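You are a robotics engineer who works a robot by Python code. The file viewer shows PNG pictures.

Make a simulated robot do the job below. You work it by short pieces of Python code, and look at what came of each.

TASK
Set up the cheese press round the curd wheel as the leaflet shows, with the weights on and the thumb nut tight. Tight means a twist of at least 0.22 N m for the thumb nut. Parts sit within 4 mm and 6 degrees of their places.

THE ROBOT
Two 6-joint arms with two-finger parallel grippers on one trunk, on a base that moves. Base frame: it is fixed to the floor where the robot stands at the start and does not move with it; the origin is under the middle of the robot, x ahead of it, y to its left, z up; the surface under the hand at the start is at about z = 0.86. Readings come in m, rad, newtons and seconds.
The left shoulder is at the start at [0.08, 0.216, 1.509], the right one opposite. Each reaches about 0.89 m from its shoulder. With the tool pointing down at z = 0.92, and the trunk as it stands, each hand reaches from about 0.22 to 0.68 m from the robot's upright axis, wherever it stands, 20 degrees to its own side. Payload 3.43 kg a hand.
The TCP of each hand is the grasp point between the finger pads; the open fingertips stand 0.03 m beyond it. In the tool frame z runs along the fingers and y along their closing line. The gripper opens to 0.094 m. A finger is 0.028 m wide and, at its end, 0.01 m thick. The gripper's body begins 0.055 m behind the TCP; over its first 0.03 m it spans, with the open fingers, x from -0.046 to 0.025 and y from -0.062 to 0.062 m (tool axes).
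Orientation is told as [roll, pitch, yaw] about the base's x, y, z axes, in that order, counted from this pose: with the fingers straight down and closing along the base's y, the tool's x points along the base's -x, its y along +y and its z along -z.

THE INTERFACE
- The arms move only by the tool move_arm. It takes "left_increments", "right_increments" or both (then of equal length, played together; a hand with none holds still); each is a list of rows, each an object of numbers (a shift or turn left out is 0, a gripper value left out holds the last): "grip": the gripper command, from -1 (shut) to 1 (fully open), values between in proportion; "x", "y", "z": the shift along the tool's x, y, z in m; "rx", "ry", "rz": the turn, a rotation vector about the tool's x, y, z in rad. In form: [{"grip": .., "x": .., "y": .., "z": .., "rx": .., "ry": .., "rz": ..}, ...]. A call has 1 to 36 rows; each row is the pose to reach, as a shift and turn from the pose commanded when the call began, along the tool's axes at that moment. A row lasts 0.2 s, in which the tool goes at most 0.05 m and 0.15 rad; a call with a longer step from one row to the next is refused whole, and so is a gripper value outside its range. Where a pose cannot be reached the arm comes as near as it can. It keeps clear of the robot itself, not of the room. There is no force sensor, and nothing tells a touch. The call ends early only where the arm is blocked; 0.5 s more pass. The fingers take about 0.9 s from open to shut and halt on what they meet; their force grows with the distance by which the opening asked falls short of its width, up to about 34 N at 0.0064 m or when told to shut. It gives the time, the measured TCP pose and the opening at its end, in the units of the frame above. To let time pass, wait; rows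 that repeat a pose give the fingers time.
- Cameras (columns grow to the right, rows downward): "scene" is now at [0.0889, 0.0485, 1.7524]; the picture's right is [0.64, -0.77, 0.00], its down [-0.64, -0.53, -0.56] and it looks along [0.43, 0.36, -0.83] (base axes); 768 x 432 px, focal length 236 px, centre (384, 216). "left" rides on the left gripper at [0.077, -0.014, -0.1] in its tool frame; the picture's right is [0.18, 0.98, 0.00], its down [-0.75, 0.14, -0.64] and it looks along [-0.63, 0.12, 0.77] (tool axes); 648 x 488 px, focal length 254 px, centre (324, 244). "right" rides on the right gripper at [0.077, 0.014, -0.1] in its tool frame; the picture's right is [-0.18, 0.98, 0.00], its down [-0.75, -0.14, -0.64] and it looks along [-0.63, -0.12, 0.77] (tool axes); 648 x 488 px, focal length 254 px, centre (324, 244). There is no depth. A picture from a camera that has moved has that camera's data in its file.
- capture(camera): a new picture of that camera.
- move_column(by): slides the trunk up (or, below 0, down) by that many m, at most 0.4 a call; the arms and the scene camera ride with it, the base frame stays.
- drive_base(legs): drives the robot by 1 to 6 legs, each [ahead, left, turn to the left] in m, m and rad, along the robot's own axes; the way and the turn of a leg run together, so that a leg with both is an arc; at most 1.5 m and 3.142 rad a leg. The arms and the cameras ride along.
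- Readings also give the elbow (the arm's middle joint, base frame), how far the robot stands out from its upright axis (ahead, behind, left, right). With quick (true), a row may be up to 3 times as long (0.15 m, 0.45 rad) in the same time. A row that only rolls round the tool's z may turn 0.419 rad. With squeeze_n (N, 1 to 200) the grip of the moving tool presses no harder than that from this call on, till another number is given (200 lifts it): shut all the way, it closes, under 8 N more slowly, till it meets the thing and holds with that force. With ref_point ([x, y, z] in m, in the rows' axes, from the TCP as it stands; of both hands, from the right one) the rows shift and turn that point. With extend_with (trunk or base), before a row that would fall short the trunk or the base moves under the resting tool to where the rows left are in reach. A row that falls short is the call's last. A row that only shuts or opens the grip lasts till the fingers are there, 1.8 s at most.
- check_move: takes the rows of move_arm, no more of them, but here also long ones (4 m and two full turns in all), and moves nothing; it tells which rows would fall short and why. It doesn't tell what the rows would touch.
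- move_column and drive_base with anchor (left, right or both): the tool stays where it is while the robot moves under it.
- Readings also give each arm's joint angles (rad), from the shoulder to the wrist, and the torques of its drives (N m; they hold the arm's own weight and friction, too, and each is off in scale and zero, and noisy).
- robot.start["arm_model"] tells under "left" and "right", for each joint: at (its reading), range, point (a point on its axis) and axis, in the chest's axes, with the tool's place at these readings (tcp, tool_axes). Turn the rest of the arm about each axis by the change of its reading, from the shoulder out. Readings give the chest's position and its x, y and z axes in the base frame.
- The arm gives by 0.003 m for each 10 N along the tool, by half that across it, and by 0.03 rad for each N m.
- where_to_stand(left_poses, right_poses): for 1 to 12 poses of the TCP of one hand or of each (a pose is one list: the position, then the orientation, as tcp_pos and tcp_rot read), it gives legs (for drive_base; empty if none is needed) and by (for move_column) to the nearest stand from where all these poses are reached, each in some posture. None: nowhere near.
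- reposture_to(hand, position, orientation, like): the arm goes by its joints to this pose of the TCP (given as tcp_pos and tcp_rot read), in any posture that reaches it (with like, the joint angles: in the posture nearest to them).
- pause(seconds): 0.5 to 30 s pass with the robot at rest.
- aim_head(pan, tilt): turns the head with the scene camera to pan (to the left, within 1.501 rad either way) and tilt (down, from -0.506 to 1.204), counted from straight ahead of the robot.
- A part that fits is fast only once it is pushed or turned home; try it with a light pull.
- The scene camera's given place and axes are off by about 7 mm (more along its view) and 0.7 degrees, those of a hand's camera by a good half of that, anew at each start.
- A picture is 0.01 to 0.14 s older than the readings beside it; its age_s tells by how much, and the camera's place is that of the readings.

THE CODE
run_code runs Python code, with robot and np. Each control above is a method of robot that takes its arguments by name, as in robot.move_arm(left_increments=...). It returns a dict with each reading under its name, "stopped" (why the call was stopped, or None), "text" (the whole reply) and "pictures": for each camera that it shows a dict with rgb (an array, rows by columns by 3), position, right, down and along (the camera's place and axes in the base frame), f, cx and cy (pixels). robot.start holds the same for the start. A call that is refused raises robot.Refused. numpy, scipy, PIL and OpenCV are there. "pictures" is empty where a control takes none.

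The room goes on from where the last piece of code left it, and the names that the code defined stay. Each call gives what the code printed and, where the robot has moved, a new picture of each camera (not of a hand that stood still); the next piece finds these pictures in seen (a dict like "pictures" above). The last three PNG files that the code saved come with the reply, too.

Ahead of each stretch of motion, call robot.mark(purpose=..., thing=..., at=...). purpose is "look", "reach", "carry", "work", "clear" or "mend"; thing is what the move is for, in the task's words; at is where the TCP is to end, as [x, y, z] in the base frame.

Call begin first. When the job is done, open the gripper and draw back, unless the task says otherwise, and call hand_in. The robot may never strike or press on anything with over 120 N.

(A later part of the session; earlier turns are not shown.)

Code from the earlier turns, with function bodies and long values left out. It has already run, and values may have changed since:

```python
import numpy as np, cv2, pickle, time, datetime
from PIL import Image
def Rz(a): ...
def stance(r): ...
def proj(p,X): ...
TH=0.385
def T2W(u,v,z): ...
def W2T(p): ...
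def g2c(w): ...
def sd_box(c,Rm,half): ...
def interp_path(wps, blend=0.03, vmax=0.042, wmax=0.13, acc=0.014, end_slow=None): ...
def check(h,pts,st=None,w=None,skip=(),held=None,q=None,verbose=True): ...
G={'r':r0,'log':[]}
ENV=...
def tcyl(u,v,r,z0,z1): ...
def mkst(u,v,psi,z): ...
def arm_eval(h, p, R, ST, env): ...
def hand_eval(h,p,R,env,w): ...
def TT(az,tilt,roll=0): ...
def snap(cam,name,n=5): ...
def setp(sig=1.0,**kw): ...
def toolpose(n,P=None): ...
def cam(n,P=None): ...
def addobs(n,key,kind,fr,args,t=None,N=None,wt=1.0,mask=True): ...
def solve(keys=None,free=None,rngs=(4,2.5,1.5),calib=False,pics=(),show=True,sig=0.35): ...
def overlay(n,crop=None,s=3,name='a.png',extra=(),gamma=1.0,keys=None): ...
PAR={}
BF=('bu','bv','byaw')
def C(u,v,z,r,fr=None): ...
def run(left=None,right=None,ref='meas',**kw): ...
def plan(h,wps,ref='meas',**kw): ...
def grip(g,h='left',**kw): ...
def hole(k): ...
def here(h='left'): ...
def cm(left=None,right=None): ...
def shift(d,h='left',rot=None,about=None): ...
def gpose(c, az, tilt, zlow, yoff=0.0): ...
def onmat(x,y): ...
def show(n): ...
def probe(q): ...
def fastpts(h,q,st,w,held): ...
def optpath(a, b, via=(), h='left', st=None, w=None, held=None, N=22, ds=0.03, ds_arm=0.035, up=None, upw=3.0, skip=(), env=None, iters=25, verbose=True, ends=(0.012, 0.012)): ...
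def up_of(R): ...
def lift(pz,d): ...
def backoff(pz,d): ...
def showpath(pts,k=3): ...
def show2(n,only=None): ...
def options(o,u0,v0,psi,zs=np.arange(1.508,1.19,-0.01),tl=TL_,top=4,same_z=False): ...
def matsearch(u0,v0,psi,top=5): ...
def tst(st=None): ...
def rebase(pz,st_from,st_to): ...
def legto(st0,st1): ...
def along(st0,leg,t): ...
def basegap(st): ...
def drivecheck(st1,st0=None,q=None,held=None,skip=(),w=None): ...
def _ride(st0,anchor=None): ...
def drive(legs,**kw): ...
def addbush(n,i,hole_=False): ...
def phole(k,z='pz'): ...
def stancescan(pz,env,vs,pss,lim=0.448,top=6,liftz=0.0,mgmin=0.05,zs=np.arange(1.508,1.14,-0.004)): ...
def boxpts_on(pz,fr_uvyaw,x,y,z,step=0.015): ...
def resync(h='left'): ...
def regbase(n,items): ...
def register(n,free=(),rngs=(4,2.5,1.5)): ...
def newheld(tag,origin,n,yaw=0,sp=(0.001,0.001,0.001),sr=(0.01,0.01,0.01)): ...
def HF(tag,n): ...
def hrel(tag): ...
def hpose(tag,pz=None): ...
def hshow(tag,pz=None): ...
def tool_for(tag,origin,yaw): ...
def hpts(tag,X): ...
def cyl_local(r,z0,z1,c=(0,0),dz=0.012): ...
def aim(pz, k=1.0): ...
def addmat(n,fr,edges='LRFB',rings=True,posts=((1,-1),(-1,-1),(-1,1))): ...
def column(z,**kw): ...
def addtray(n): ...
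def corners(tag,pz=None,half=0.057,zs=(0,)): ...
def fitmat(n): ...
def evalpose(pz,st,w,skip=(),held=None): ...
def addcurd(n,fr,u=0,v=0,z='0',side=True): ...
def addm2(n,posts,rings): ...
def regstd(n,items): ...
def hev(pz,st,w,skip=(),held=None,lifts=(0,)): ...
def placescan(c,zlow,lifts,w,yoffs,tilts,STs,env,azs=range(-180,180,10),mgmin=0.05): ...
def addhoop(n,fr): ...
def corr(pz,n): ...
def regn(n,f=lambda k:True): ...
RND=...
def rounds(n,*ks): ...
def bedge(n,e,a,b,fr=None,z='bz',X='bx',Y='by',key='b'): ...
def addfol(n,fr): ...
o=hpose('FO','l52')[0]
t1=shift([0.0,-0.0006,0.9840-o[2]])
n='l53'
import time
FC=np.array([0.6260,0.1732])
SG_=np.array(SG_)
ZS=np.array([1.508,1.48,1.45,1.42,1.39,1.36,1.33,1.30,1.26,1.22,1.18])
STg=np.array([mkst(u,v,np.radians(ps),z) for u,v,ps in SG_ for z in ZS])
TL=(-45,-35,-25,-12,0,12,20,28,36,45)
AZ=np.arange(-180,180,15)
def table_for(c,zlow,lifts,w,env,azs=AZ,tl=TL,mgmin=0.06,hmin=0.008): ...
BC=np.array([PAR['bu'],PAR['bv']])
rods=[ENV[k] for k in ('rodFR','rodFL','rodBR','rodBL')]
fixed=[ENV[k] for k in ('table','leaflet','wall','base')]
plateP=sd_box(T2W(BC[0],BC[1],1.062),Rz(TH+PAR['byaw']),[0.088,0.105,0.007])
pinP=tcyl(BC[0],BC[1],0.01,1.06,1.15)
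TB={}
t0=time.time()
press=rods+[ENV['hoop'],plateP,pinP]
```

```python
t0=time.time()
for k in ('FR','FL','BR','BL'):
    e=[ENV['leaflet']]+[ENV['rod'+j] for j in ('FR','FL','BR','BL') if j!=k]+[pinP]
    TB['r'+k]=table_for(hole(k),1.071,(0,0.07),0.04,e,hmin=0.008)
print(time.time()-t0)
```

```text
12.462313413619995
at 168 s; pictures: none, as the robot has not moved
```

```python
t0=time.time()
TB['blK']=table_for((PAR['blu'],PAR['blv']),0.868,(0,0.02),0.094,fixed+press,hmin=0.006)
TB['rdK']=table_for((PAR['redu'],PAR['redv']),0.8635,(0,0.02),0.094,fixed[1:]+press+[ENV['rack']],hmin=0.006)
TB['grK']=table_for((PAR['gru'],PAR['grv']),0.8635,(0,0.02),0.075,fixed[1:]+press+[ENV['rack'],ENV['prop']],hmin=0.006)
TB['nuK']=table_for((PAR['nu'],PAR['nv']),0.8635,(0,0.02),0.055,fixed[1:]+press+[ENV['rack'],ENV['prop']],hmin=0.006)
TB['wP']=table_for(BC,1.077,(0,0.045,0.09),0.09,[ENV['leaflet']]+rods,hmin=0.008)
print(time.time()-t0)
def best(name,ti,s,zi=None):
    a=TB[name][ti,:,s] if zi is None else TB[name][ti,:,s,zi:zi+1]
    j,z=np.unravel_index(a.argmax(),a.shape); return round(float(a[j,z]),3),int(AZ[j]),float(ZS[z if zi is None else zi])
def pair(K,P,top=6,cap=0.03):
    k=np.minimum(TB[K].max(1),cap); p=np.minimum(TB[P].max(1),cap)   # tilt,stance,z
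    same=np.minimum(k,p).max(2); diff=np.minimum(k.max(2),p.max(2))
    for nm,A in (('same trunk',same),('two heights',diff)):
        idx=np.dstack(np.unravel_index(np.argsort(-A,axis=None),A.shape))[0][:top]
        print(K,P,nm,'n>=0.02:',int((A>=0.02).sum()))
        for ti,s in idx:
            if A[ti,s]>0.008:
                zi=int(np.minimum(k,p)[ti,s].argmax()) if nm[0]=='s' else None
                print('   tilt',TL[ti],SG_[s].round(2),best(K,ti,s,zi),best(P,ti,s,zi))
pair('spK','spP'); pair('plK','plP')
```

```text
22.48580837249756
spK spP same trunk n>=0.02: 22
   tilt 20 [  0.12   0.45 -85.  ] (0.048, 0, 1.48) (0.027, -15, 1.48)
   tilt 20 [  0.13   0.4  -75.  ] (0.04, 0, 1.48) (0.027, -15, 1.48)
   tilt 28 [  0.12   0.65 -75.  ] (0.046, -15, 1.39) (0.023, -30, 1.39)
   tilt 28 [  0.07   0.3  -60.  ] (0.039, -15, 1.45) (0.023, -30, 1.45)
   tilt 28 [  0.1    0.45 -60.  ] (0.046, -15, 1.45) (0.023, -30, 1.45)
   tilt 28 [  0.1    0.55 -60.  ] (0.046, -15, 1.39) (0.023, -30, 1.39)
spK spP two heights n>=0.02: 130
   tilt 12 [  0.1    0.55 -75.  ] (0.038, 0, 1.33) (0.035, -90, 1.508)
   tilt 12 [  0.1   0.6 -75. ] (0.038, 0, 1.26) (0.035, -90, 1.508)
   tilt 12 [  0.13   0.65 -85.  ] (0.038, 0, 1.3) (0.035, -90, 1.508)
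   tilt 12 [  0.14   0.7  -85.  ] (0.038, 0, 1.22) (0.035, -90, 1.508)
   tilt 12 [  0.12   0.6  -85.  ] (0.038, 0, 1.33) (0.035, -90, 1.508)
   tilt 12 [  0.07   0.5  -75.  ] (0.038, 0, 1.26) (0.033, -15, 1.508)
plK plP same trunk n>=0.02: 1217
   tilt -25 [  0.01   0.5  -60.  ] (0.079, -165, 1.508) (0.04, 120, 1.508)
   tilt -25 [ -0.04   0.5  -60.  ] (0.079, -165, 1.508) (0.04, 120, 1.508)
   tilt -25 [ -0.09   0.5  -60.  ] (0.079, -165, 1.508) (0.04, -135, 1.508)
   tilt -25 [ -0.15   0.5  -60.  ] (0.079, -165, 1.508) (0.041, 135, 1.508)
   tilt -25 [  0.1    0.55 -60.  ] (0.079, -135, 1.508) (0.036, 150, 1.508)
   tilt -25 [  0.06   0.55 -60.  ] (0.079, -165, 1.508) (0.036, 150, 1.508)
plK plP two heights n>=0.02: 1223
   tilt 36 [  0.09   0.5  -60.  ] (0.067, 75, 1.508) (0.042, -30, 1.508)
   tilt 36 [  0.05   0.5  -60.  ] (0.067, 75, 1.508) (0.042, -30, 1.508)
   tilt 36 [  0.01   0.5  -60.  ] (0.074, -15, 1.36) (0.042, -30, 1.508)
   tilt 36 [ -0.04   0.5  -60.  ] (0.074, -15, 1.508) (0.042, -30, 1.508)
   tilt 36 [ -0.09   0.5  -60.  ] (0.074, -15, 1.508) (0.042, -30, 1.508)
   tilt 36 [ -0.15   0.5  -60.  ] (0.074, -15, 1.508) (0.042, -30, 1.508)
at 168 s; pictures: none, as the robot has not moved
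```

```python
def score(K,P,same=False):
    k=TB[K].max(1); p=TB[P].max(1)
    return (np.minimum(k,p).max(2) if same else np.minimum(k.max(2),p.max(2))).max(0)
prs=[('spK','spP'),('plK','plP')]+[('b%dK'%i,'r'+k) for i in (1,2,3,4) for k in ('FR','FL','BR','BL')]+[('blK','wP'),('rdK','wP')]
SC={p:score(*p) for p in prs}; SS={p:score(*p,True) for p in prs}
print('stance            sp  pl | b1 FR FL BR BL | b2 FR FL BR BL | b3 FR FL BR BL | b4 FR FL BR BL | bl rd')
f=lambda p,s: ('%2d'%min(99,SC[p][s]*1000)+('*' if SS[p][s]>=min(0.015,SC[p][s]) else ' ')) if SC[p][s]>0.005 else ' . '
for s,(u,v,ps) in enumerate(SG_):
    if ps==-85 and 0.29<v<0.81 and s%6 in (0,1,2,4):
        print('%5.2f %.2f %d'%(u,v,ps),' '.join(f(p,s)+('|' if i in (1,5,9,13,17) else '') for i,p in enumerate(prs)))
```

```text
stance            sp  pl | b1 FR FL BR BL | b2 FR FL BR BL | b3 FR FL BR BL | b4 FR FL BR BL | bl rd
 0.14 0.30 -85  .   . |  .   .   7*  . |  .   .  12*  . |  .   .  12   . |  .   .   .   . |  .   . 
 0.10 0.30 -85  .   . |  .   .  26* 16*|  .   .   .   . |  .   .   6*  . |  .   .   .   . |  .   . 
 0.06 0.30 -85 12  13*|  .   .  26* 22*|  .   .   .   . |  .   .   .   . |  .   .   .   . |  .   . 
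-0.04 0.30 -85  .  42*| 39  39  21  34 |  .   .   .   . |  .   .   .   . | 22* 22* 13* 22*| 15*  . 
 0.13 0.35 -85  .   . |  .   .  26*  . |  .   .   9   . |  .   .  13*  . |  .   .   .   . |  .   . 
 0.09 0.35 -85 16   . |  .   .  27* 42*|  .   .   7   7 |  .   .  13* 24*|  .   .   .   . |  .   . 
 0.05 0.35 -85 22* 31*|  .   .  28* 50*|  .   .   .   . |  .   .  13* 14 |  .   .   .   . |  .   . 
-0.05 0.35 -85 12  50*| 53  53  30  52*|  .   .   .   . |  6   6   6   6 | 49* 49* 36* 43*| 24*  . 
 0.13 0.40 -85  .   . |  .   .  26*  . |  .   .  13   . |  .   .  13*  . |  .   .   .   . |  .   . 
 0.09 0.40 -85 27* 19*|  .   .  27* 50*|  .   .  13  23 |  .   .  13* 24*|  .   .   .   . |  .   . 
 0.05 0.40 -85 25* 41*| 65*  .  28* 52*| 13   .  13  13 | 24   .  13  24*|  .   .   .   . |  .   . 
-0.05 0.40 -85 15  50*| 65  66  38  66*|  .   .   .   . |  9   9   9   9 | 49* 49* 38* 49*| 24*  . 
 0.12 0.45 -85 27*  . | 65*  .  26* 52*| 33*  .  17  33*| 39*  .  17* 39*|  .   .   .   . |  .   . 
 0.08 0.45 -85 27* 32*| 65*  .  27* 52*| 31   .  17  31 | 28*  .  17  28*|  .   .   .   . |  .   . 
 0.04 0.45 -85 27* 41*| 65*  .  28* 52*| 30   .  17  30 | 24*  .  17  24*|  .   .   .   . |  .   . 
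-0.06 0.45 -85 15  50*| 65* 79  38  66*|  .   .   .   . |  7   7   7   7 | 49* 51* 57* 51*| 45*  . 
 0.12 0.50 -85 27* 41*| 65*  .  27* 52*| 40*  .  25  40 | 42*  .  25* 42*|  .   .   .   . |  .  20 
 0.08 0.50 -85 27* 41*| 65*  .  30* 60*| 40   .  30  40 | 38*  .  30* 38*|  .   .   .   . |  .  10 
 0.04 0.50 -85 27* 50*| 65*  .  30* 66*| 35   .  30  35 | 24*  .  24  24*|  .   .   .   . |  .   . 
-0.06 0.50 -85  .  50*| 65  79  38  73*|  .   .   .   . | 13  13  13  13 | 63* 63* 54* 63*| 45*  . 
 0.12 0.55 -85 27* 41*| 65*  .  30* 66*| 40*  .  30* 40*| 42*  .  30* 42*|  .   .   .   . |  .  23 
 0.08 0.55 -85 33* 50*| 65*  .  30* 66*| 40   .  30  40 | 42*  .  30* 42*|  .   .  28*  . |  .  16 
 0.04 0.55 -85 27* 50*| 65* 79* 43* 66*| 40  40  40  40 | 42  42  42  42 | 65* 67* 43* 67*| 45*  . 
-0.06 0.55 -85  .  60*| 65* 79  30* 73*|  .   .   .   . |  7   7   7   7 | 67* 85* 54* 79*| 53*  . 
 0.12 0.60 -85 35* 50*| 65* 52* 43* 66*| 40* 40  40* 40*| 47* 47  43* 47*| 67* 69* 43* 77*|  .  24 
 0.08 0.60 -85 27* 50*| 65* 79* 44* 66*| 40  40  40  40 | 42* 42  42* 42*| 67* 82* 44* 77*| 45* 13 
 0.04 0.60 -85 22* 50*| 65* 79* 43* 69*| 40  40  40  40 | 42* 42  42* 42*| 67* 82* 43* 77*| 45*  . 
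-0.06 0.60 -85  .  62*| 65* 66  28* 66*|  .   .   .   . |  6   6   6*  6 | 73* 88* 39* 88*| 53*  . 
 0.13 0.65 -85 35* 50*| 65* 79* 70* 66*| 40* 40  40* 40 | 47* 47* 43* 47*| 73* 88* 70* 82*| 45* 24 
 0.09 0.65 -85 27* 50*| 65* 79* 54* 73*| 40  40  40  40 | 42* 42  42* 42*| 73* 88* 54* 82*| 45*  . 
 0.05 0.65 -85 22* 60*| 65* 79* 43* 79*| 27  27  27  27 | 42* 42  42* 42 | 73* 88* 54* 82*| 45*  . 
-0.05 0.65 -85  .  62*| 65* 66  27* 66*|  .   .   .   . |  6   6   6*  6 | 73* 88* 28* 88*| 56*  . 
 0.14 0.70 -85 35* 50*| 65* 79* 54* 79*| 40* 40  40* 40 | 42* 42* 42* 42*| 73* 88* 54* 82*| 45* 16 
 0.10 0.70 -85 27* 60*| 65* 79* 54* 79*| 40  40  40* 40 | 42* 42* 42* 42*| 73* 88* 54* 86*| 45*  . 
 0.06 0.70 -85 22* 60*| 65* 79* 39* 79*|  .   .   .   . | 42* 42  30* 42 | 73* 88* 39* 86*| 53*  . 
-0.04 0.70 -85  .  62*| 65* 66  13* 66*|  .   .   .   . |  .   .   .   . | 73* 88* 26* 88*| 56*  . 
 0.14 0.75 -85 27* 60*| 65* 79* 43* 79*| 51* 51  43* 51 | 42* 42* 42* 42*| 73* 88* 43* 86*| 53*  . 
 0.10 0.75 -85 22* 62*| 65* 79* 39* 79*|  .   .   .   . | 42* 42  30* 42*| 73* 88* 39* 88*| 56*  . 
 0.06 0.75 -85 15* 62*| 65* 82* 28* 81*|  .   .   .   . | 24* 24  17* 24 | 73* 88* 28* 88*| 56*  . 
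-0.04 0.75 -85  .  62*| 52* 52   .  52*|  .   .   .   . |  .   .   .   . | 73* 88* 13* 88*| 56*  . 
 0.14 0.80 -85 22* 62*| 65* 82* 30* 81*|  .   .   .   . | 42* 42  30* 42*| 73* 88* 30* 88*| 56*  . 
 0.10 0.80 -85 15* 62*| 65* 82* 26* 82*|  .   .   .   . | 24* 24  17* 24 | 73* 88* 26* 88*| 56*  . 
 0.06 0.80 -85 15* 62*| 65* 82* 17* 82*|  .   .   .   . |  6*  6   6*  6*| 73* 88* 17* 88*| 56*  . 
-0.04 0.80 -85  .  60*|  .   .   .   . |  .   .   .   . |  .   .   .   . | 73* 88*  .  86*| 53*  .
at 168 s; pictures: none, as the robot has not moved
```

```python
def at(u,v,ps): return int(np.argmin(np.abs(SG_-[u,v,ps])@[1,1,0.01]))
for sL in (at(0.13,0.65,-85),at(0.12,0.60,-85),at(0.12,0.65,-75)):
    print(SG_[sL].round(3),'z:',ZS)
    for K,P in [('spK','spP'),('plK','plP'),('b1K','rFL'),('b1K','rFR'),('b1K','rBL'),('b2K','rBR'),('b2K','rBL'),('b2K','rFR'),('b3K','rBL'),('b3K','rFR'),('b4K','rFL'),('blK','wP'),('rdK','wP')]:
        k=TB[K][:,:,sL].max(1); p=TB[P][:,:,sL].max(1); m=np.minimum(k,p)
        print(' ',K,P,' '.join(('%3d/%-3d'%(m[:,z].max()*1000,TL[m[:,z].argmax()]) if m[:,z].max()>0.005 else '   .   ') for z in range(8)))
```

```text
[  0.128   0.65  -85.   ] z: [1.508 1.48  1.45  1.42  1.39  1.36  1.33  1.3   1.26  1.22  1.18 ]
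  spK spP    .     15/-45  15/-45  22/28   15/-45  15/-45    .       .   
  plK plP  50/28   41/36   41/36   29/45     .       .       .       .   
  b1K rFL  79/28   66/-35  52/-45    .       .       .       .       .   
  b1K rFR  65/-35  65/-35  65/-35  52/-45  52/-45  52/-45  29/45     .   
  b1K rBL  66/-35  66/-35  60/36   52/-45  52/-45    .       .       .   
  b2K rBR    .       .       .       .       .     26/-45  17/-45  16/-45
  b2K rBL    .       .       .       .       .       .       .       .   
  b2K rFR    .       .       .       .       .     40/-45  29/45     .   
  b3K rBL   6/-45  13/-35  24/-45  24/-45  42/-45    .       .       .   
  b3K rFR   7/20   13/-35  24/-45  25/-35  42/-45  42/-45  29/45     .   
  b4K rFL  88/28   82/36   76/45     .       .       .       .       .   
  blK wP  45/28     .       .       .       .       .       .       .   
  rdK wP    .       .       .       .       .       .       .       .   
[  0.12   0.6  -85.  ] z: [1.508 1.48  1.45  1.42  1.39  1.36  1.33  1.3   1.26  1.22  1.18 ]
  spK spP    .     15/-45  22/28   22/28   15/-45    .       .       .   
  plK plP  50/28   41/36   29/45     .       .       .       .       .   
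  b1K rFL  52/-45    .       .       .       .       .       .       .   
  b1K rFR  65/-35  65/-35  52/-45  52/-45  52/-45  41/-45    .       .   
  b1K rBL  66/-35  66/-35  52/-45  52/-45  50/-45    .       .       .   
  b2K rBR    .       .       .       .     17/-45  17/-45    .       .   
  b2K rBL    .       .       .       .     40/-45    .       .       .   
  b2K rFR    .       .       .       .     40/-45  40/-45    .       .   
  b3K rBL  13/-35  13/-35  24/-45  42/-45  42/-45    .       .       .   
  b3K rFR  13/-35  13/-35  25/-35  42/-45  42/-45  41/-45    .       .   
  b4K rFL  69/45     .       .       .       .       .       .       .   
  blK wP    .       .       .       .       .       .       .       .   
  rdK wP    .       .       .       .       .       .       .       .   
[  0.124   0.65  -75.   ] z: [1.508 1.48  1.45  1.42  1.39  1.36  1.33  1.3   1.26  1.22  1.18 ]
  spK spP    .       .     15/-45  15/-45  22/28   15/-45  12/36     .   
  plK plP  50/28   50/28   41/36   31/36   29/45     .       .       .   
  b1K rFL  79/28   66/-35  60/36   52/-45    .       .       .       .   
  b1K rFR  65/-35  65/-35  65/-35  65/-35  52/-45  52/-45  52/-45  41/-45
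  b1K rBL  73/28   66/-35  66/-35  52/-45  52/-45  37/45     .       .   
  b2K rBR    .       .       .       .       .       .     28/-45  20/-45
  b2K rBL    .       .       .       .       .       .       .       .   
  b2K rFR    .       .       .       .       .       .     40/-45  40/-45
  b3K rBL    .      6/-45  13/-35  24/-45  24/-45  28/45     .       .   
  b3K rFR    .      7/20   13/-35  24/-45  25/-35  42/-45  42/-45  41/-45
  b4K rFL  88/28   82/36   82/36   76/45     .       .       .       .   
  blK wP  45/28   37/36     .       .       .       .       .       .   
  rdK wP    .       .       .       .       .       .       .       .
at 168 s; pictures: none, as the robot has not moved
```

```python
stL=mkst(0.126,0.645,np.radians(-85),1.508); print(basegap(stL))
sp=(PAR['spu'],PAR['spv'])
for tilt in (12,16,20,24):
    pk=[]
    for z in np.arange(1.508,1.2,-0.01):
        s=stL.copy(); s[3]=z
        for az in (-45,-30,-15,0):
            m,c=hev(gpose(sp,az,tilt,0.893),s,0.07,('spacer',('fing','table')))
            if m>0.1 and c[0]>0.02: pk.append((round(z,3),az,m,c))
        if pk: break
    pl=sorted([(hev(gpose(FC,az,tilt,1.029),stL,0.06,('knob','hoop','curd'),lifts=(0,0.036))[::-1],az) for az in range(-150,60,5)],reverse=True)
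    print(tilt,pk[:2],'\n    ',[(a,x[0],x[1]) for x,a in pl if x[1]>0.07][:4])
```

```text
0.025
12 [(np.float64(1.308), -15, 0.102, (0.023, 'body', 'wall'))] 
     [(-25, (0.0355, 'cam', 'rodFL'), 0.123), (-90, (0.0353, 'body', 'rodFL'), 0.119), (-20, (0.0348, 'body', 'rodBL'), 0.116), (-15, (0.0331, 'body', 'rodBL'), 0.107)]
16 [(np.float64(1.348), -15, 0.113, (0.0285, 'body', 'wall'))] 
     [(-20, (0.0358, 'body', 'rodBL'), 0.162), (-25, (0.034, 'cam', 'rodFL'), 0.173), (-15, (0.0337, 'body', 'rodFR'), 0.15), (-10, (0.0295, 'body', 'rodFL'), 0.137)]
20 [(np.float64(1.378), -30, 0.129, (0.021, 'body', 'wall')), (np.float64(1.378), -15, 0.125, (0.034, 'body', 'wall'))] 
     [(-25, (0.0338, 'cam', 'rodFL'), 0.226), (-20, (0.0323, 'body', 'rodFL'), 0.212), (-15, (0.0274, 'body', 'rodFL'), 0.196), (15, (0.0265, 'body', 'rodFR'), 0.084)]
24 [(np.float64(1.408), -30, 0.114, (0.0261, 'body', 'wall')), (np.float64(1.408), -15, 0.109, (0.0387, 'fing', 'wall'))] 
     [(-25, (0.0298, 'body', 'rodFL'), 0.284), (-30, (0.0256, 'cam', 'rodFL'), 0.3), (-20, (0.0254, 'body', 'rodFL'), 0.265), (20, (0.0244, 'body', 'rodFR'), 0.081)]
at 168 s; pictures: none, as the robot has not moved
```

```python
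gS=gpose(sp,-15,20,0.893); ZS_=1.378; pre=lift(gS,1.508-ZS_)
st=stance(G['r']).copy(); st[3]=1.508
P1=rebase(pre,stL,st); print(W2T(P1[0]))
a0=shift([0,0,0.0008]); a1=lift(a0,0.038)
via=[(T2W(0.68,0.165,1.11),TT(-108,-14)),(T2W(0.79,0.10,1.13),TT(-90,-12)),(T2W(0.88,-0.1,1.12),TT(-50,0))]
wp=optpath(a1,P1,via=via,w=0.04,ds=0.028,ds_arm=0.04,iters=50,N=26,st=st)
pts=[(a0[0],a0[1],None),(a0[0],a0[1],g2c(0.033))]+interp_path([(a0[0],a0[1],None),a1+(None,0.02)]+wp,blend=0.015)
for i,(p,R,g) in enumerate(pts):
    if i>1: pts[i]=(p,R,g2c(0.033) if W2T(p)[0]<0.78 else g2c(0.068))
mg,cl,dq,q=check('left',pts[4:],skip=('knob',)); showpath(pts,3); cm(pts)
drivecheck(stL,st0=st,q=q,w=0.068)
```

```text
[ 0.9726 -0.1657  1.056 ]
optpath it 11 cost 4.18 len 0.55
left rows 18 joint margin (0.084, 7, array([ 1.274 ,  0.4506,  1.7342, -0.2424, -1.9234, -1.2244])) max dq (0.17, 5) 
  clear [(0.0257, 'body', 'rodBR', 0), (0.0276, 'fing', 'rodBR', 3), (0.037, 'body', 'rodFR', 0), (0.0406, 'elbow', 'leaflet', 6), (0.0428, 'elbow', 'rodFR', 5)]
    [0.621 0.165 1.038] lean  14 toward   61, cam side   62
    [0.623 0.165 1.074] lean  15 toward   60, cam side   62
    [0.704 0.136 1.135] lean  23 toward   40, cam side   76
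    [0.802 0.08  1.164] lean  24 toward   37, cam side   97
    [0.86  0.016 1.151] lean  16 toward   36, cam side  116
    [ 0.902 -0.053  1.116] lean   9 toward   16, cam side  136
    [ 0.946 -0.123  1.078] lean  14 toward   -9, cam side  156
    [ 0.973 -0.166  1.056] lean  20 toward  -10, cam side  170
    [ 0.973 -0.166  1.056] lean  20 toward  -10, cam side  170
every row is in reach
leg [-0.538  0.101 -0.084] left (0.034, 'body', 'wall', np.float64(1.0)) right (0.294, 'body', 'tripod') base 0.025
at 168 s; pictures: scene
```

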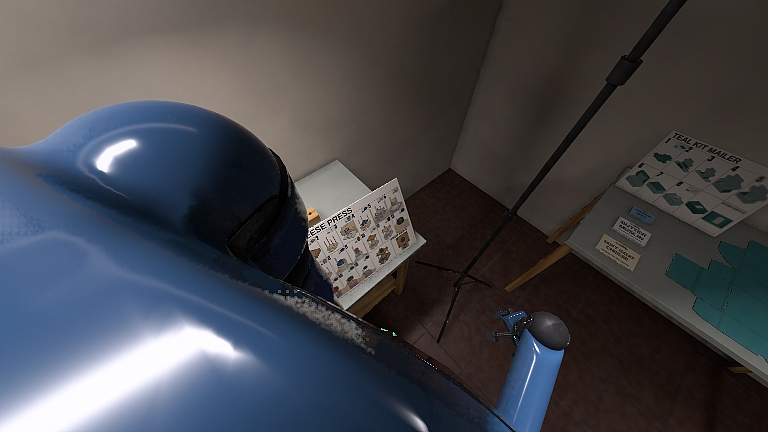

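```python
robot.mark(purpose='reach',thing='spacer',at=[float(x) for x in gS[0]])
r=run(left=pts); assert not r.get('stopped'); resync()
snap('left','l54')
leg,cl,gap=drivecheck(stL); assert cl>0.025 and gap>0.02
r=drive([leg]); resync()
snap('left','l55'); n='l55'
overlay(n,(0,0,648,340),2,'a.png',extra=[C(*RND[k]) for k in ('sp','b1','b2','b3','red')])
```

```text
left T [ 0.9734 -0.166   1.0552] vs aim mm [ 0.8 -0.3 -0.8] vs cmd [ 0.8 -0.3 -0.8] rot mrad [-1.8  0.4  2. ] w 0.0676 chest z 1.508 t 173.2
leg [-0.538  0.1   -0.084] left (0.0344, 'body', 'wall', np.float64(1.0)) right (0.2931, 'body', 'tripod') base 0.025
stance [  0.1293   0.6486 -85.4118   1.5089] left T [0.9781 0.3072 1.0534] vs cmd [-0.   1.6 -3. ] [-1.7 -0.2  0.7] t 176.9
at 177 s; pictures: scene, right, left, a.png
```

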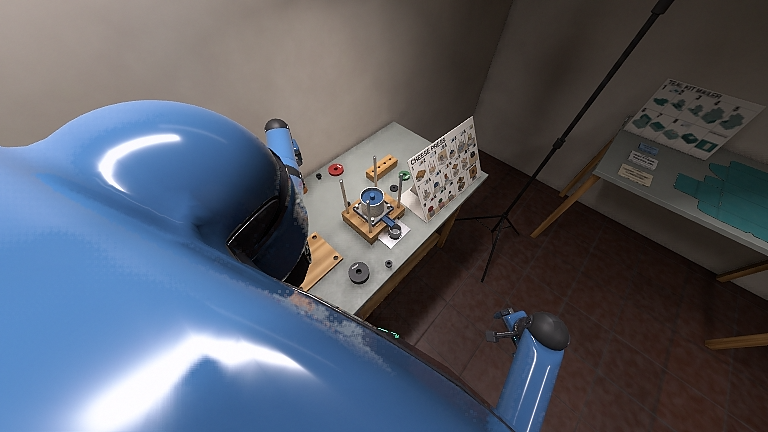

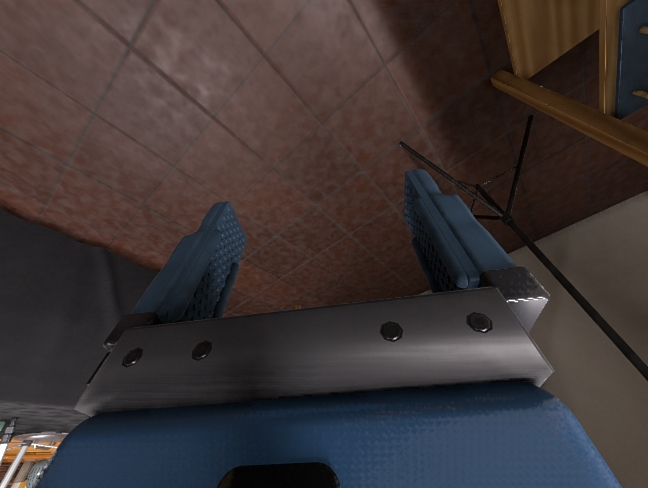

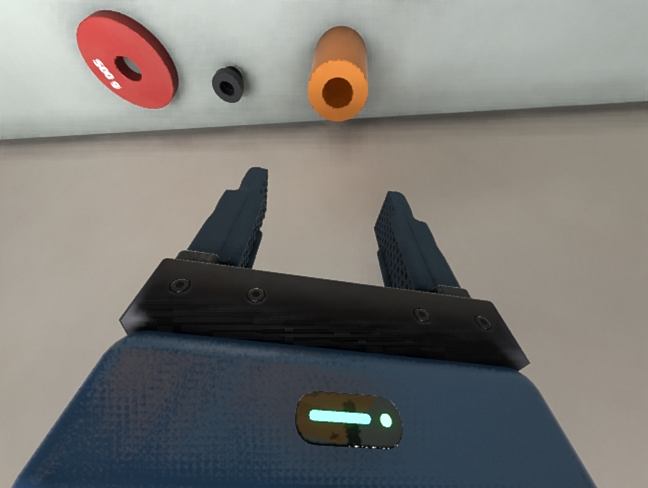

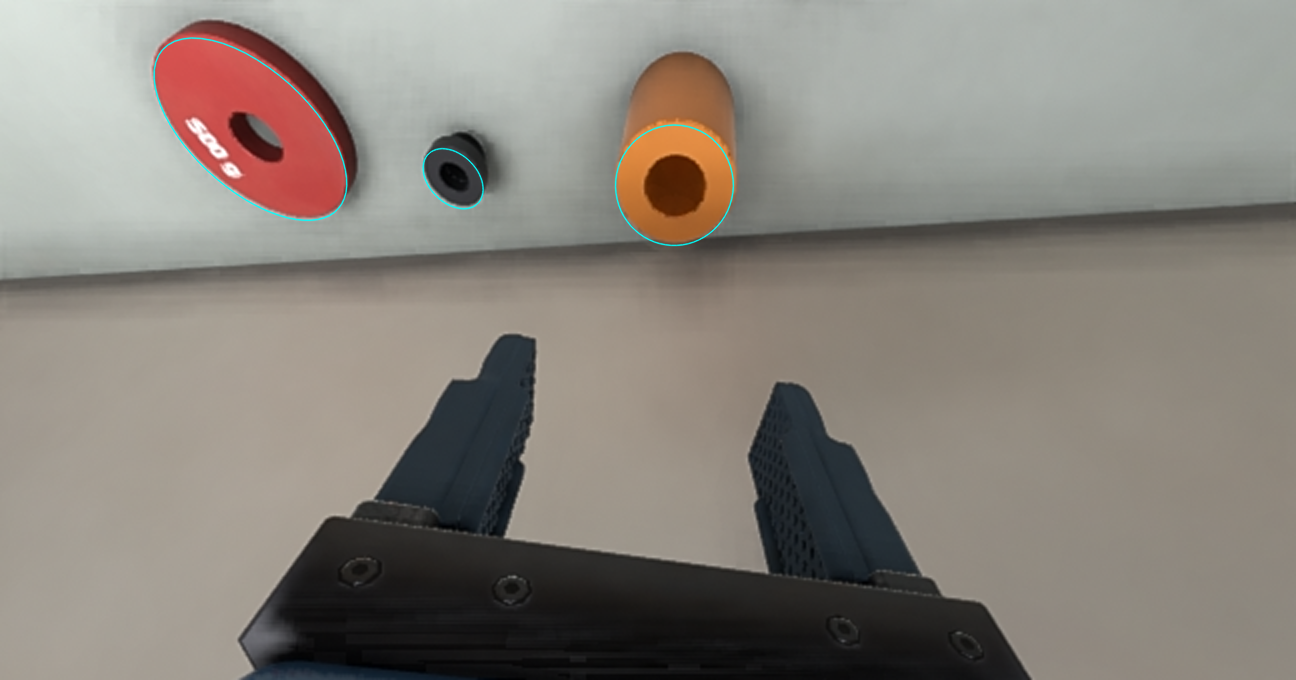

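```python
def leaf(n,res=0.0003):
    # flatten the leaflet from picture n
    c=cam(n); P=PAR; ex=Rz(P['lyaw'])@np.array([0,-1.,0]); dn=Rz(P['lyaw'])@np.array([-np.sin(P['lp']),0,-np.cos(P['lp'])]); o=np.array([P['lu'],P['lv'],P['lz']])
    a,b=np.meshgrid(np.arange(0,P['lw'],res),np.arange(0,P['lh'],res)); X=(o+a[...,None]*ex+b[...,None]*dn)@Rz(TH).T
    uv=(proj(c,X)-0.5).astype(np.float32); return cv2.remap(np.ascontiguousarray(c['rgb']),uv[...,0],uv[...,1],cv2.INTER_CUBIC)
for n_,f in (('r0','a.png'),('r1','b.png'),('r11','c.png')): Image.fromarray(leaf(n_)).save(f)
print(W2T(gS[0]),here())
```

```text
[0.9783 0.3082 0.926 ] [0.9781 0.3072 1.0534]
at 177 s; pictures: a.png, b.png, c.png
```

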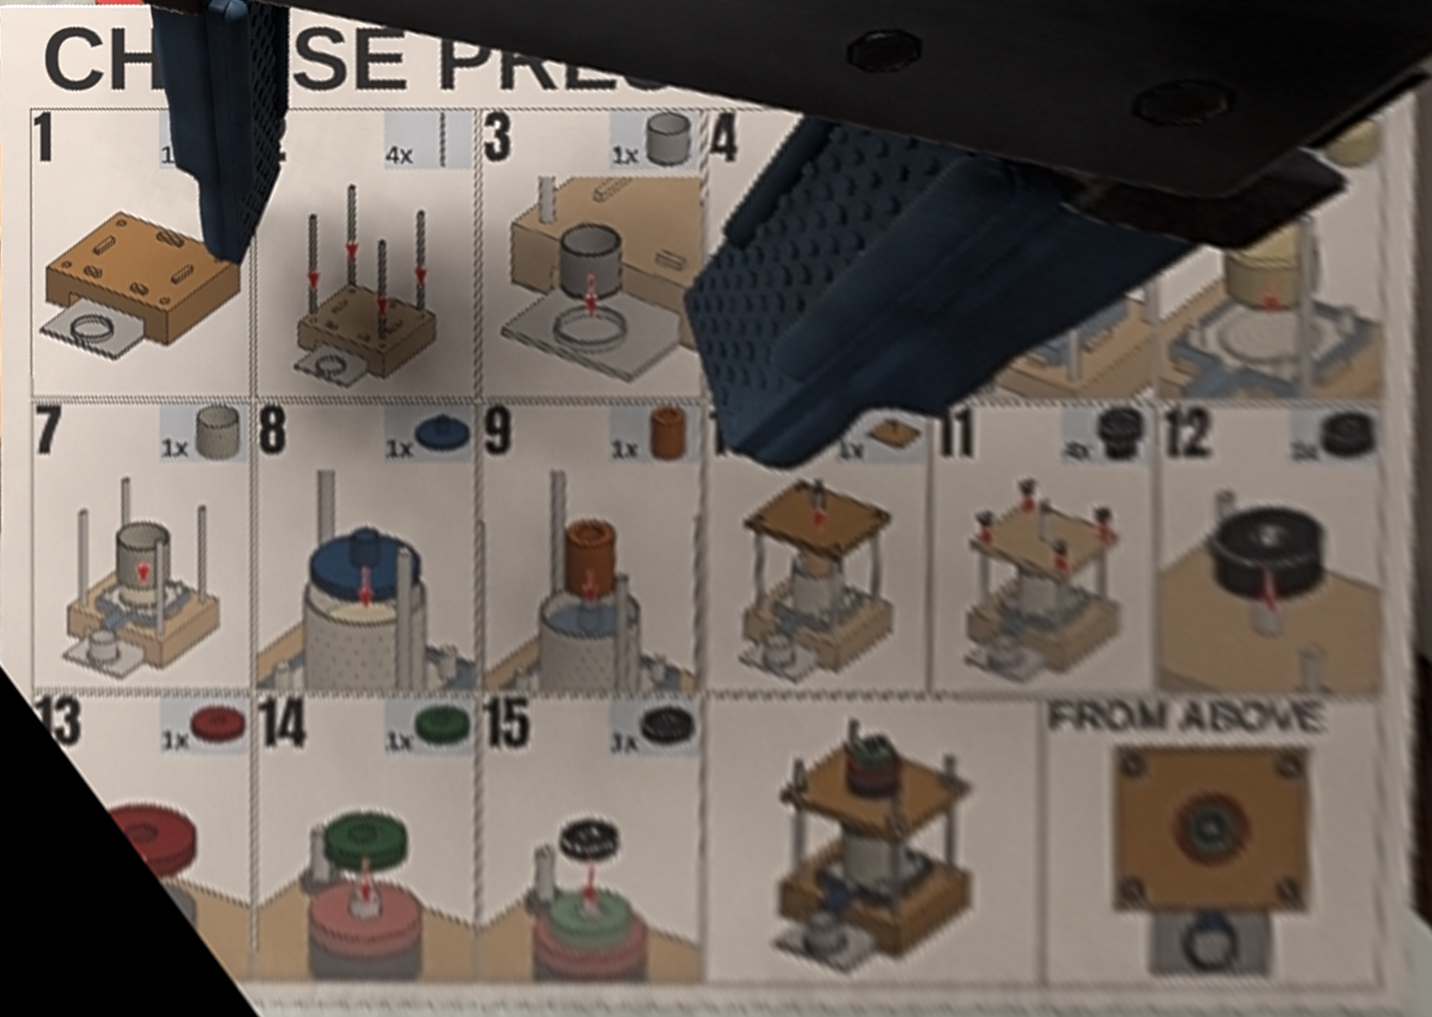

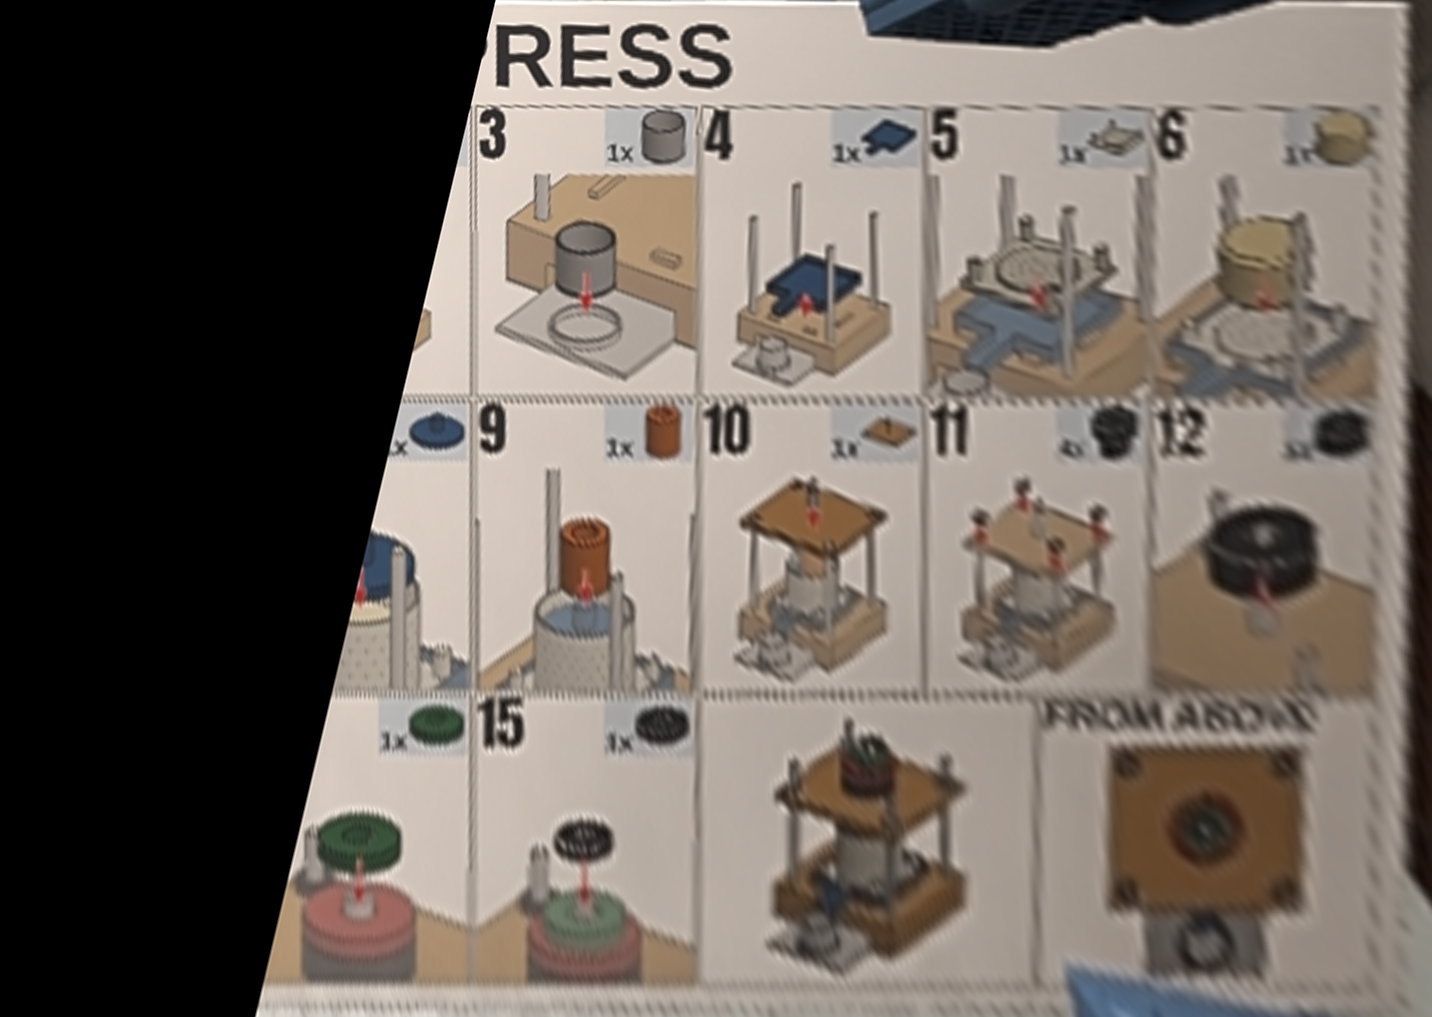

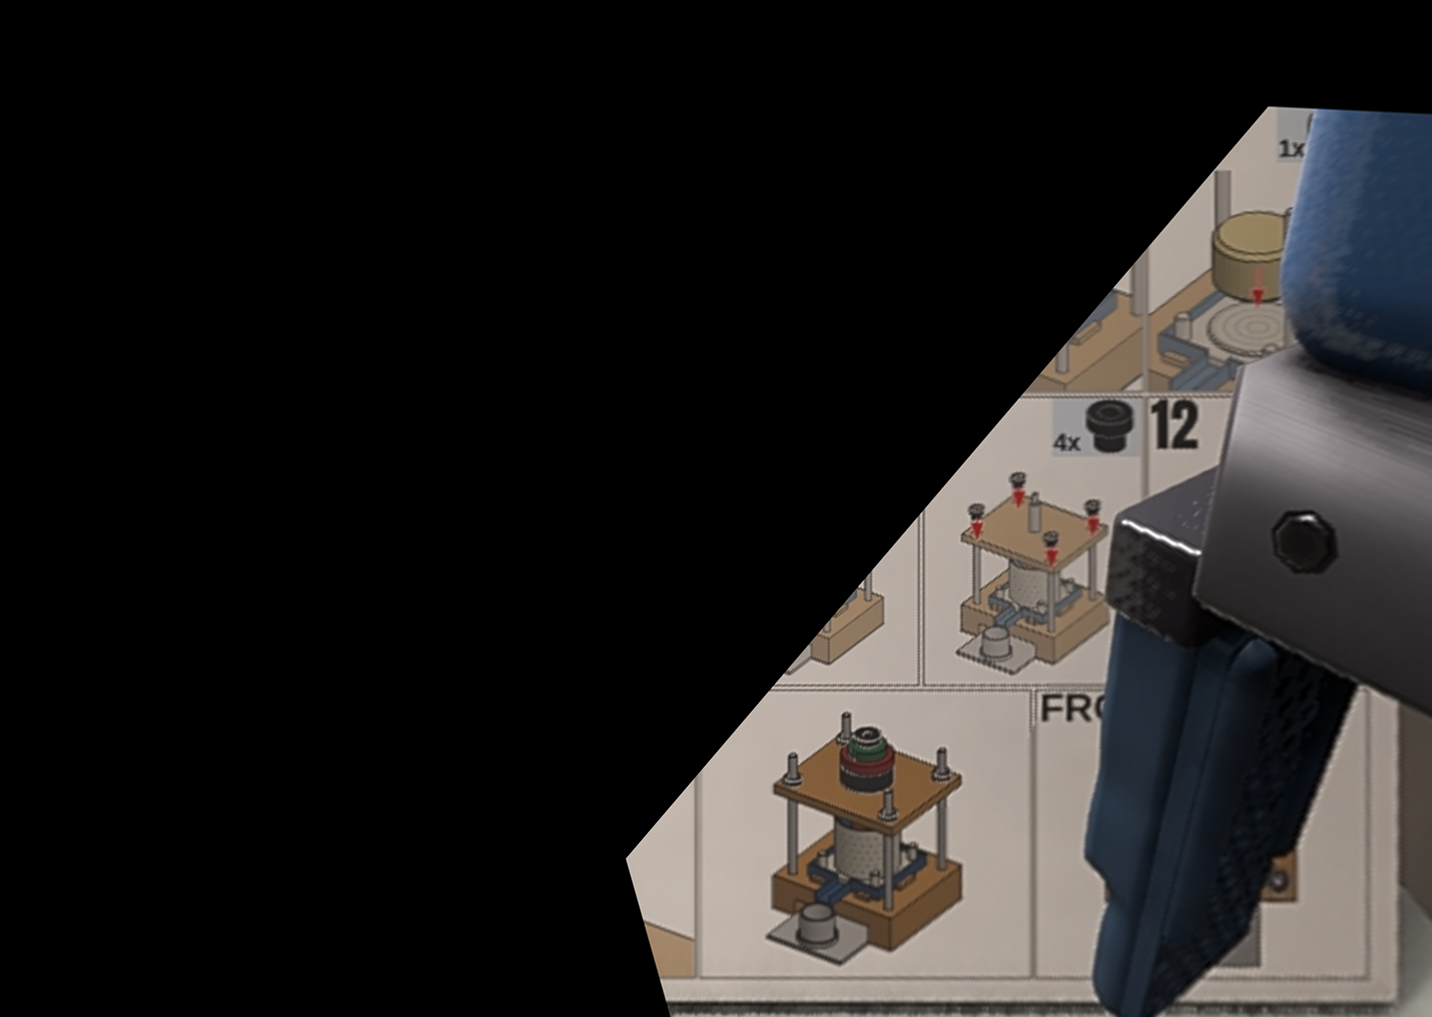

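```python
n='l55'; rounds(n,'sp','b2','red'); regn(n); p,R=toolpose(n); print(W2T(p))
dz=p[2]-gS[0][2]; s=stance(G['r']).copy(); s[3]-=dz; leg,cl,gap=drivecheck(s,skip=('spacer',)); assert cl>0.02
r=column(1.508-dz)
r=grip(-1.0)
snap('left','l56'); n='l56'
rounds(n,'b2','red','b1'); addobs(n,'k1','line',('ku','kv','kyaw'),('kx','-ky','kz','kx','ky','kz')); regn(n)
setp(sph_=(PAR['spz']-PAR['tz'],0.0003))
newheld('SP',(sp[0],sp[1],PAR['tz']),n,np.radians(-15),sp=(0.001,0.001,0.0004),sr=(0.004,0.004,0))
def addsp(n,fr):
    addobs(n,'s_t','circ',fr,(0,0,'sph_','spr-0.0002'),mask=False); addobs(n,'s_h','circ',fr,(0,0,'sph_','sph'),mask=False); addobs(n,'s_b','arc',fr,(0,0,0.0005,'spr'),(-70,70))
    for s_ in (1,-1): addobs(n,'s_s%d'%s_,'sil',fr,(0,0,'spr',0,'sph_',s_),(0.1,0.45))
addsp(n,HF('SP',n)); solve(lambda k:k[0]==n and k[1][:2]=='s_',free=['SP'+k for k in 'xyzab'],rngs=(3,1.5,1.0)); hshow('SP',n)
overlay(n,(240,90,420,270),6,'a.png')
```

```text
registered l55 114 edges, med 0.23 [1.3, -0.1, 0.3, -0.4, -0.7, 0.4] bad []
[0.9792 0.3066 1.0537]
leg [0. 0. 0.] left (0.0334, 'body', 'wall', np.float64(0.0)) right (0.3276, 'cam', 'table') base 0.023
stance [  0.1294   0.6466 -85.4195   1.3805] left T [0.9793 0.3056 0.9275] vs cmd [ 1.3 -1.   0.6] t 179.0
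width 0.046 T [0.9809 0.3058 0.9264]
registered l56 95 edges, med 0.18 [-1.2, -1.1, -0.2, -0.7, -0.1, 0.9] bad []
edges 120 median |res| px 0.27 bad: []
SPa=-0.0011(2.0)  SPb=-0.0058(2.2)  SPx=0.0195(0.1)  SPy=-0.0001(0.1)  SPz=0.0626(0.2)
SP origin [0.9824 0.3043 0.8607] axis lean (u,v) mrad [-5.4  2.5] yaw -0.2618
at 181 s; pictures: scene, right, left, a.png
```

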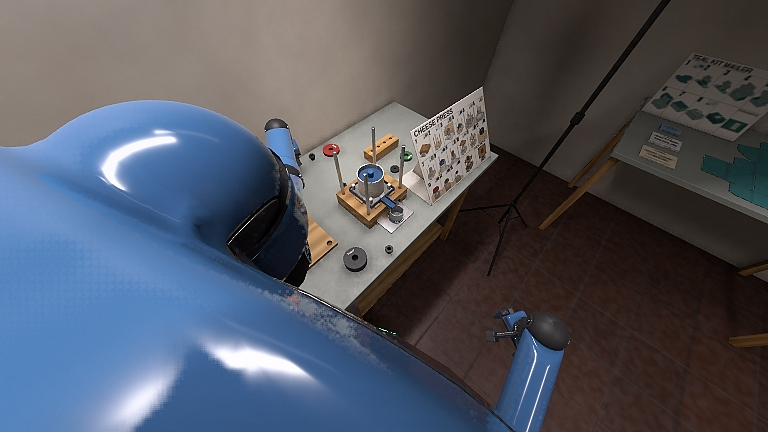

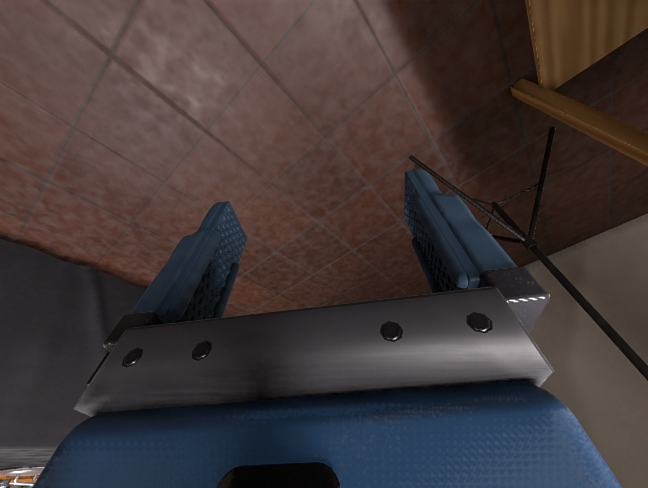

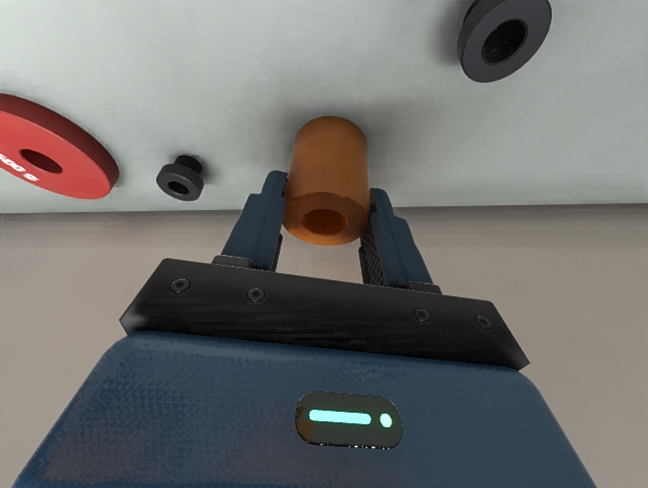

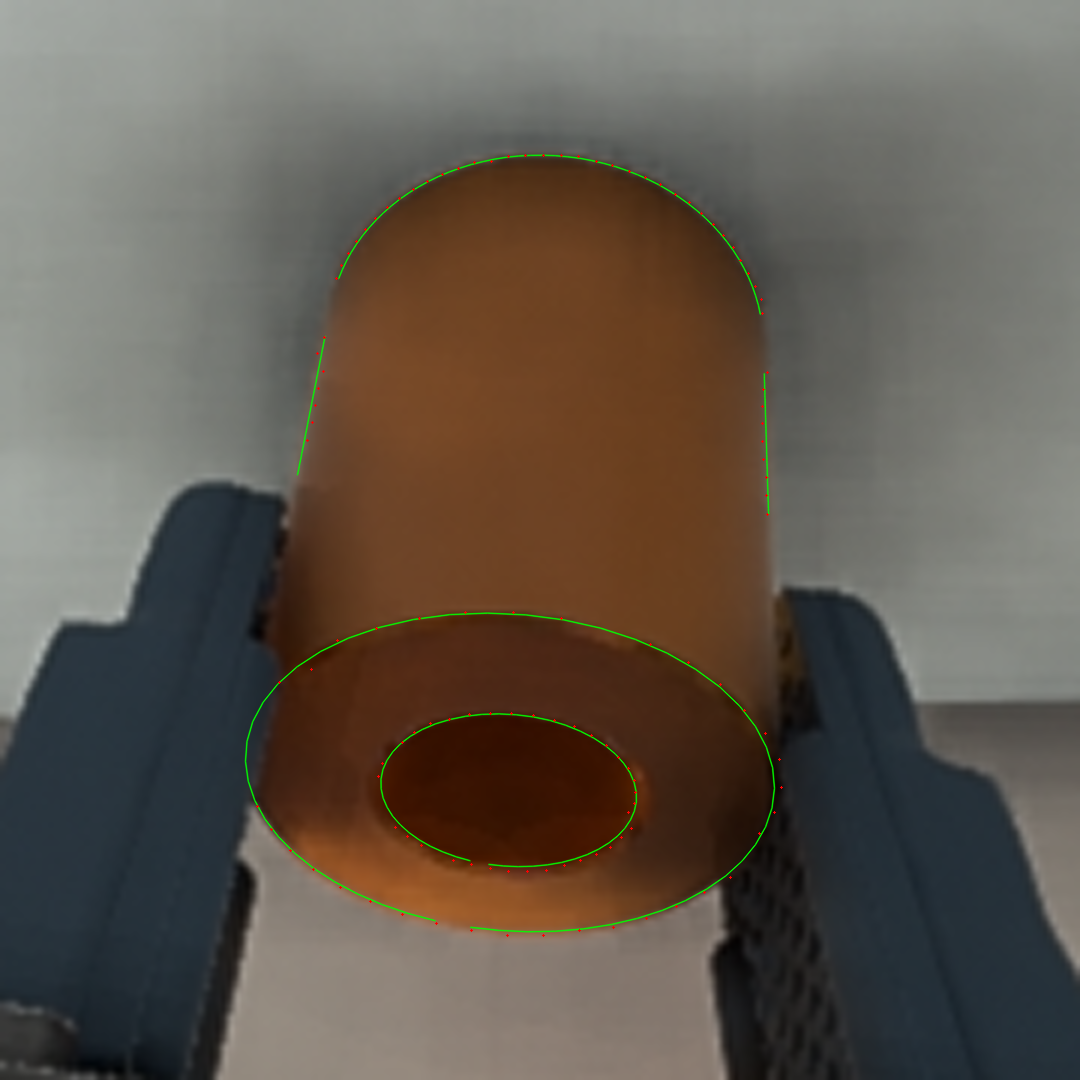

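```python
ENV.pop('spacer',None)
yS=np.radians(-24); b=tool_for('SP',(FC[0],FC[1],0.9958),yS)
robot.mark(purpose='carry',thing='spacer',at=[float(x) for x in b[0]])
r=column(1.508); resync()
st=stance(G['r']).copy(); st[3]=1.508
held=hpts('SP',cyl_local(0.0235,0,0.059))
b1=lift(b,0.05)
via=[(T2W(0.85,0.24,1.13),TT(-20,20)),(T2W(0.72,0.18,1.14),TT(-20,20))]
wp=optpath(G['cmd']['left'],b1,via=via,held=held,w=0.046,up=up_of(b[1]),upw=2.0,ds=0.03,iters=40,st=st)
pts=plan('left',wp+[lift(b,0.034)+(None,0.012)],blend=0.012)
check('left',pts,held=held,w=0.046); showpath(pts,2); cm(pts)
```

```text
stance [  0.1289   0.6458 -85.4195   1.5062] left T [0.9796 0.3052 1.0527] vs cmd [ 1.6 -1.3 -1.9] t 183.1
optpath it 1 cost 1.90 len 0.40
left rows 13 joint margin (0.176, 10, array([ 0.4468,  0.3218,  1.796 , -0.2066, -1.8307,  0.5457])) max dq (0.19, 2) 
  clear [(0.015, 'held', 'knob', 12), (0.0161, 'held', 'hoop', 12), (0.0297, 'fing', 'rodBL', 8), (0.0424, 'fing', 'knob', 12), (0.0448, 'held', 'curd', 12)]
    [0.967 0.299 1.061] lean  20 toward  -16, cam side  164
    [0.912 0.273 1.091] lean  20 toward  -18, cam side  162
    [0.845 0.241 1.12 ] lean  19 toward  -20, cam side  160
    [0.774 0.207 1.133] lean  20 toward  -20, cam side  160
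    [0.698 0.183 1.129] lean  19 toward  -20, cam side  159
    [0.635 0.175 1.115] lean  20 toward  -24, cam side  156
    [0.624 0.174 1.095] lean  20 toward  -24, cam side  156
    [0.624 0.174 1.095] lean  20 toward  -24, cam side  156
every row is in reach
at 183 s; pictures: scene, right, left
```

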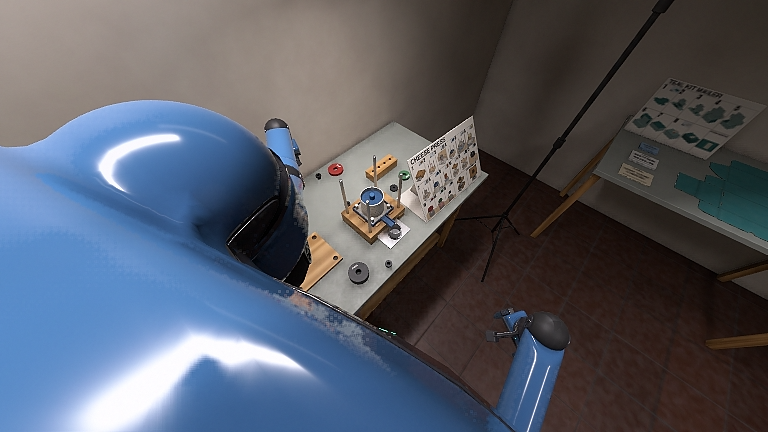

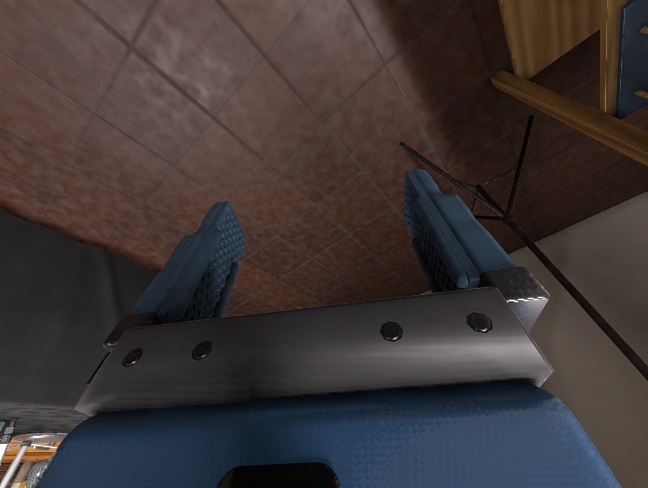

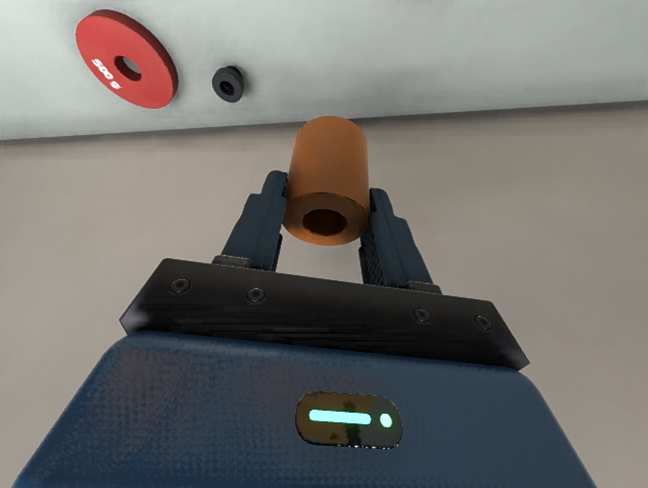

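```python
r=run(left=pts); hshow('SP')
snap('left','l57'); n='l57'
setp(f2u=(FC[0],0.0015),f2v=(FC[1],0.0015),f2z=(0.9958,0.0007))
overlay(n,(130,0,530,290),3.2,'a.png',extra=[C('h2u','h2v','h2z','hR'),C('h2u','h2v','h2z','hri'),C('f2u','f2v','f2z','fkr'),C(0,0,0,'spr',HF('SP',n))]+[('line',BF,x) for x in (('-bx','-by','bz','-bx','by','bz'),('bx','-by','bz','bx','by','bz'),('-bx','by','bz','bx','by','bz'),('-bx','-by','bz','bx','-by','bz'))])
```

```text
left T [0.6235 0.1759 1.0948] vs aim mm [-0.1  1.6 -0.5] vs cmd [-0.1  1.6 -0.5] rot mrad [-1.7 -2.7  5.1] w 0.046 chest z 1.5063 t 186.0
SP origin [0.6261 0.1747 1.0293] axis lean (u,v) mrad [-2.7  1.7] yaw -0.4138
at 186 s; pictures: scene, left, a.png
```

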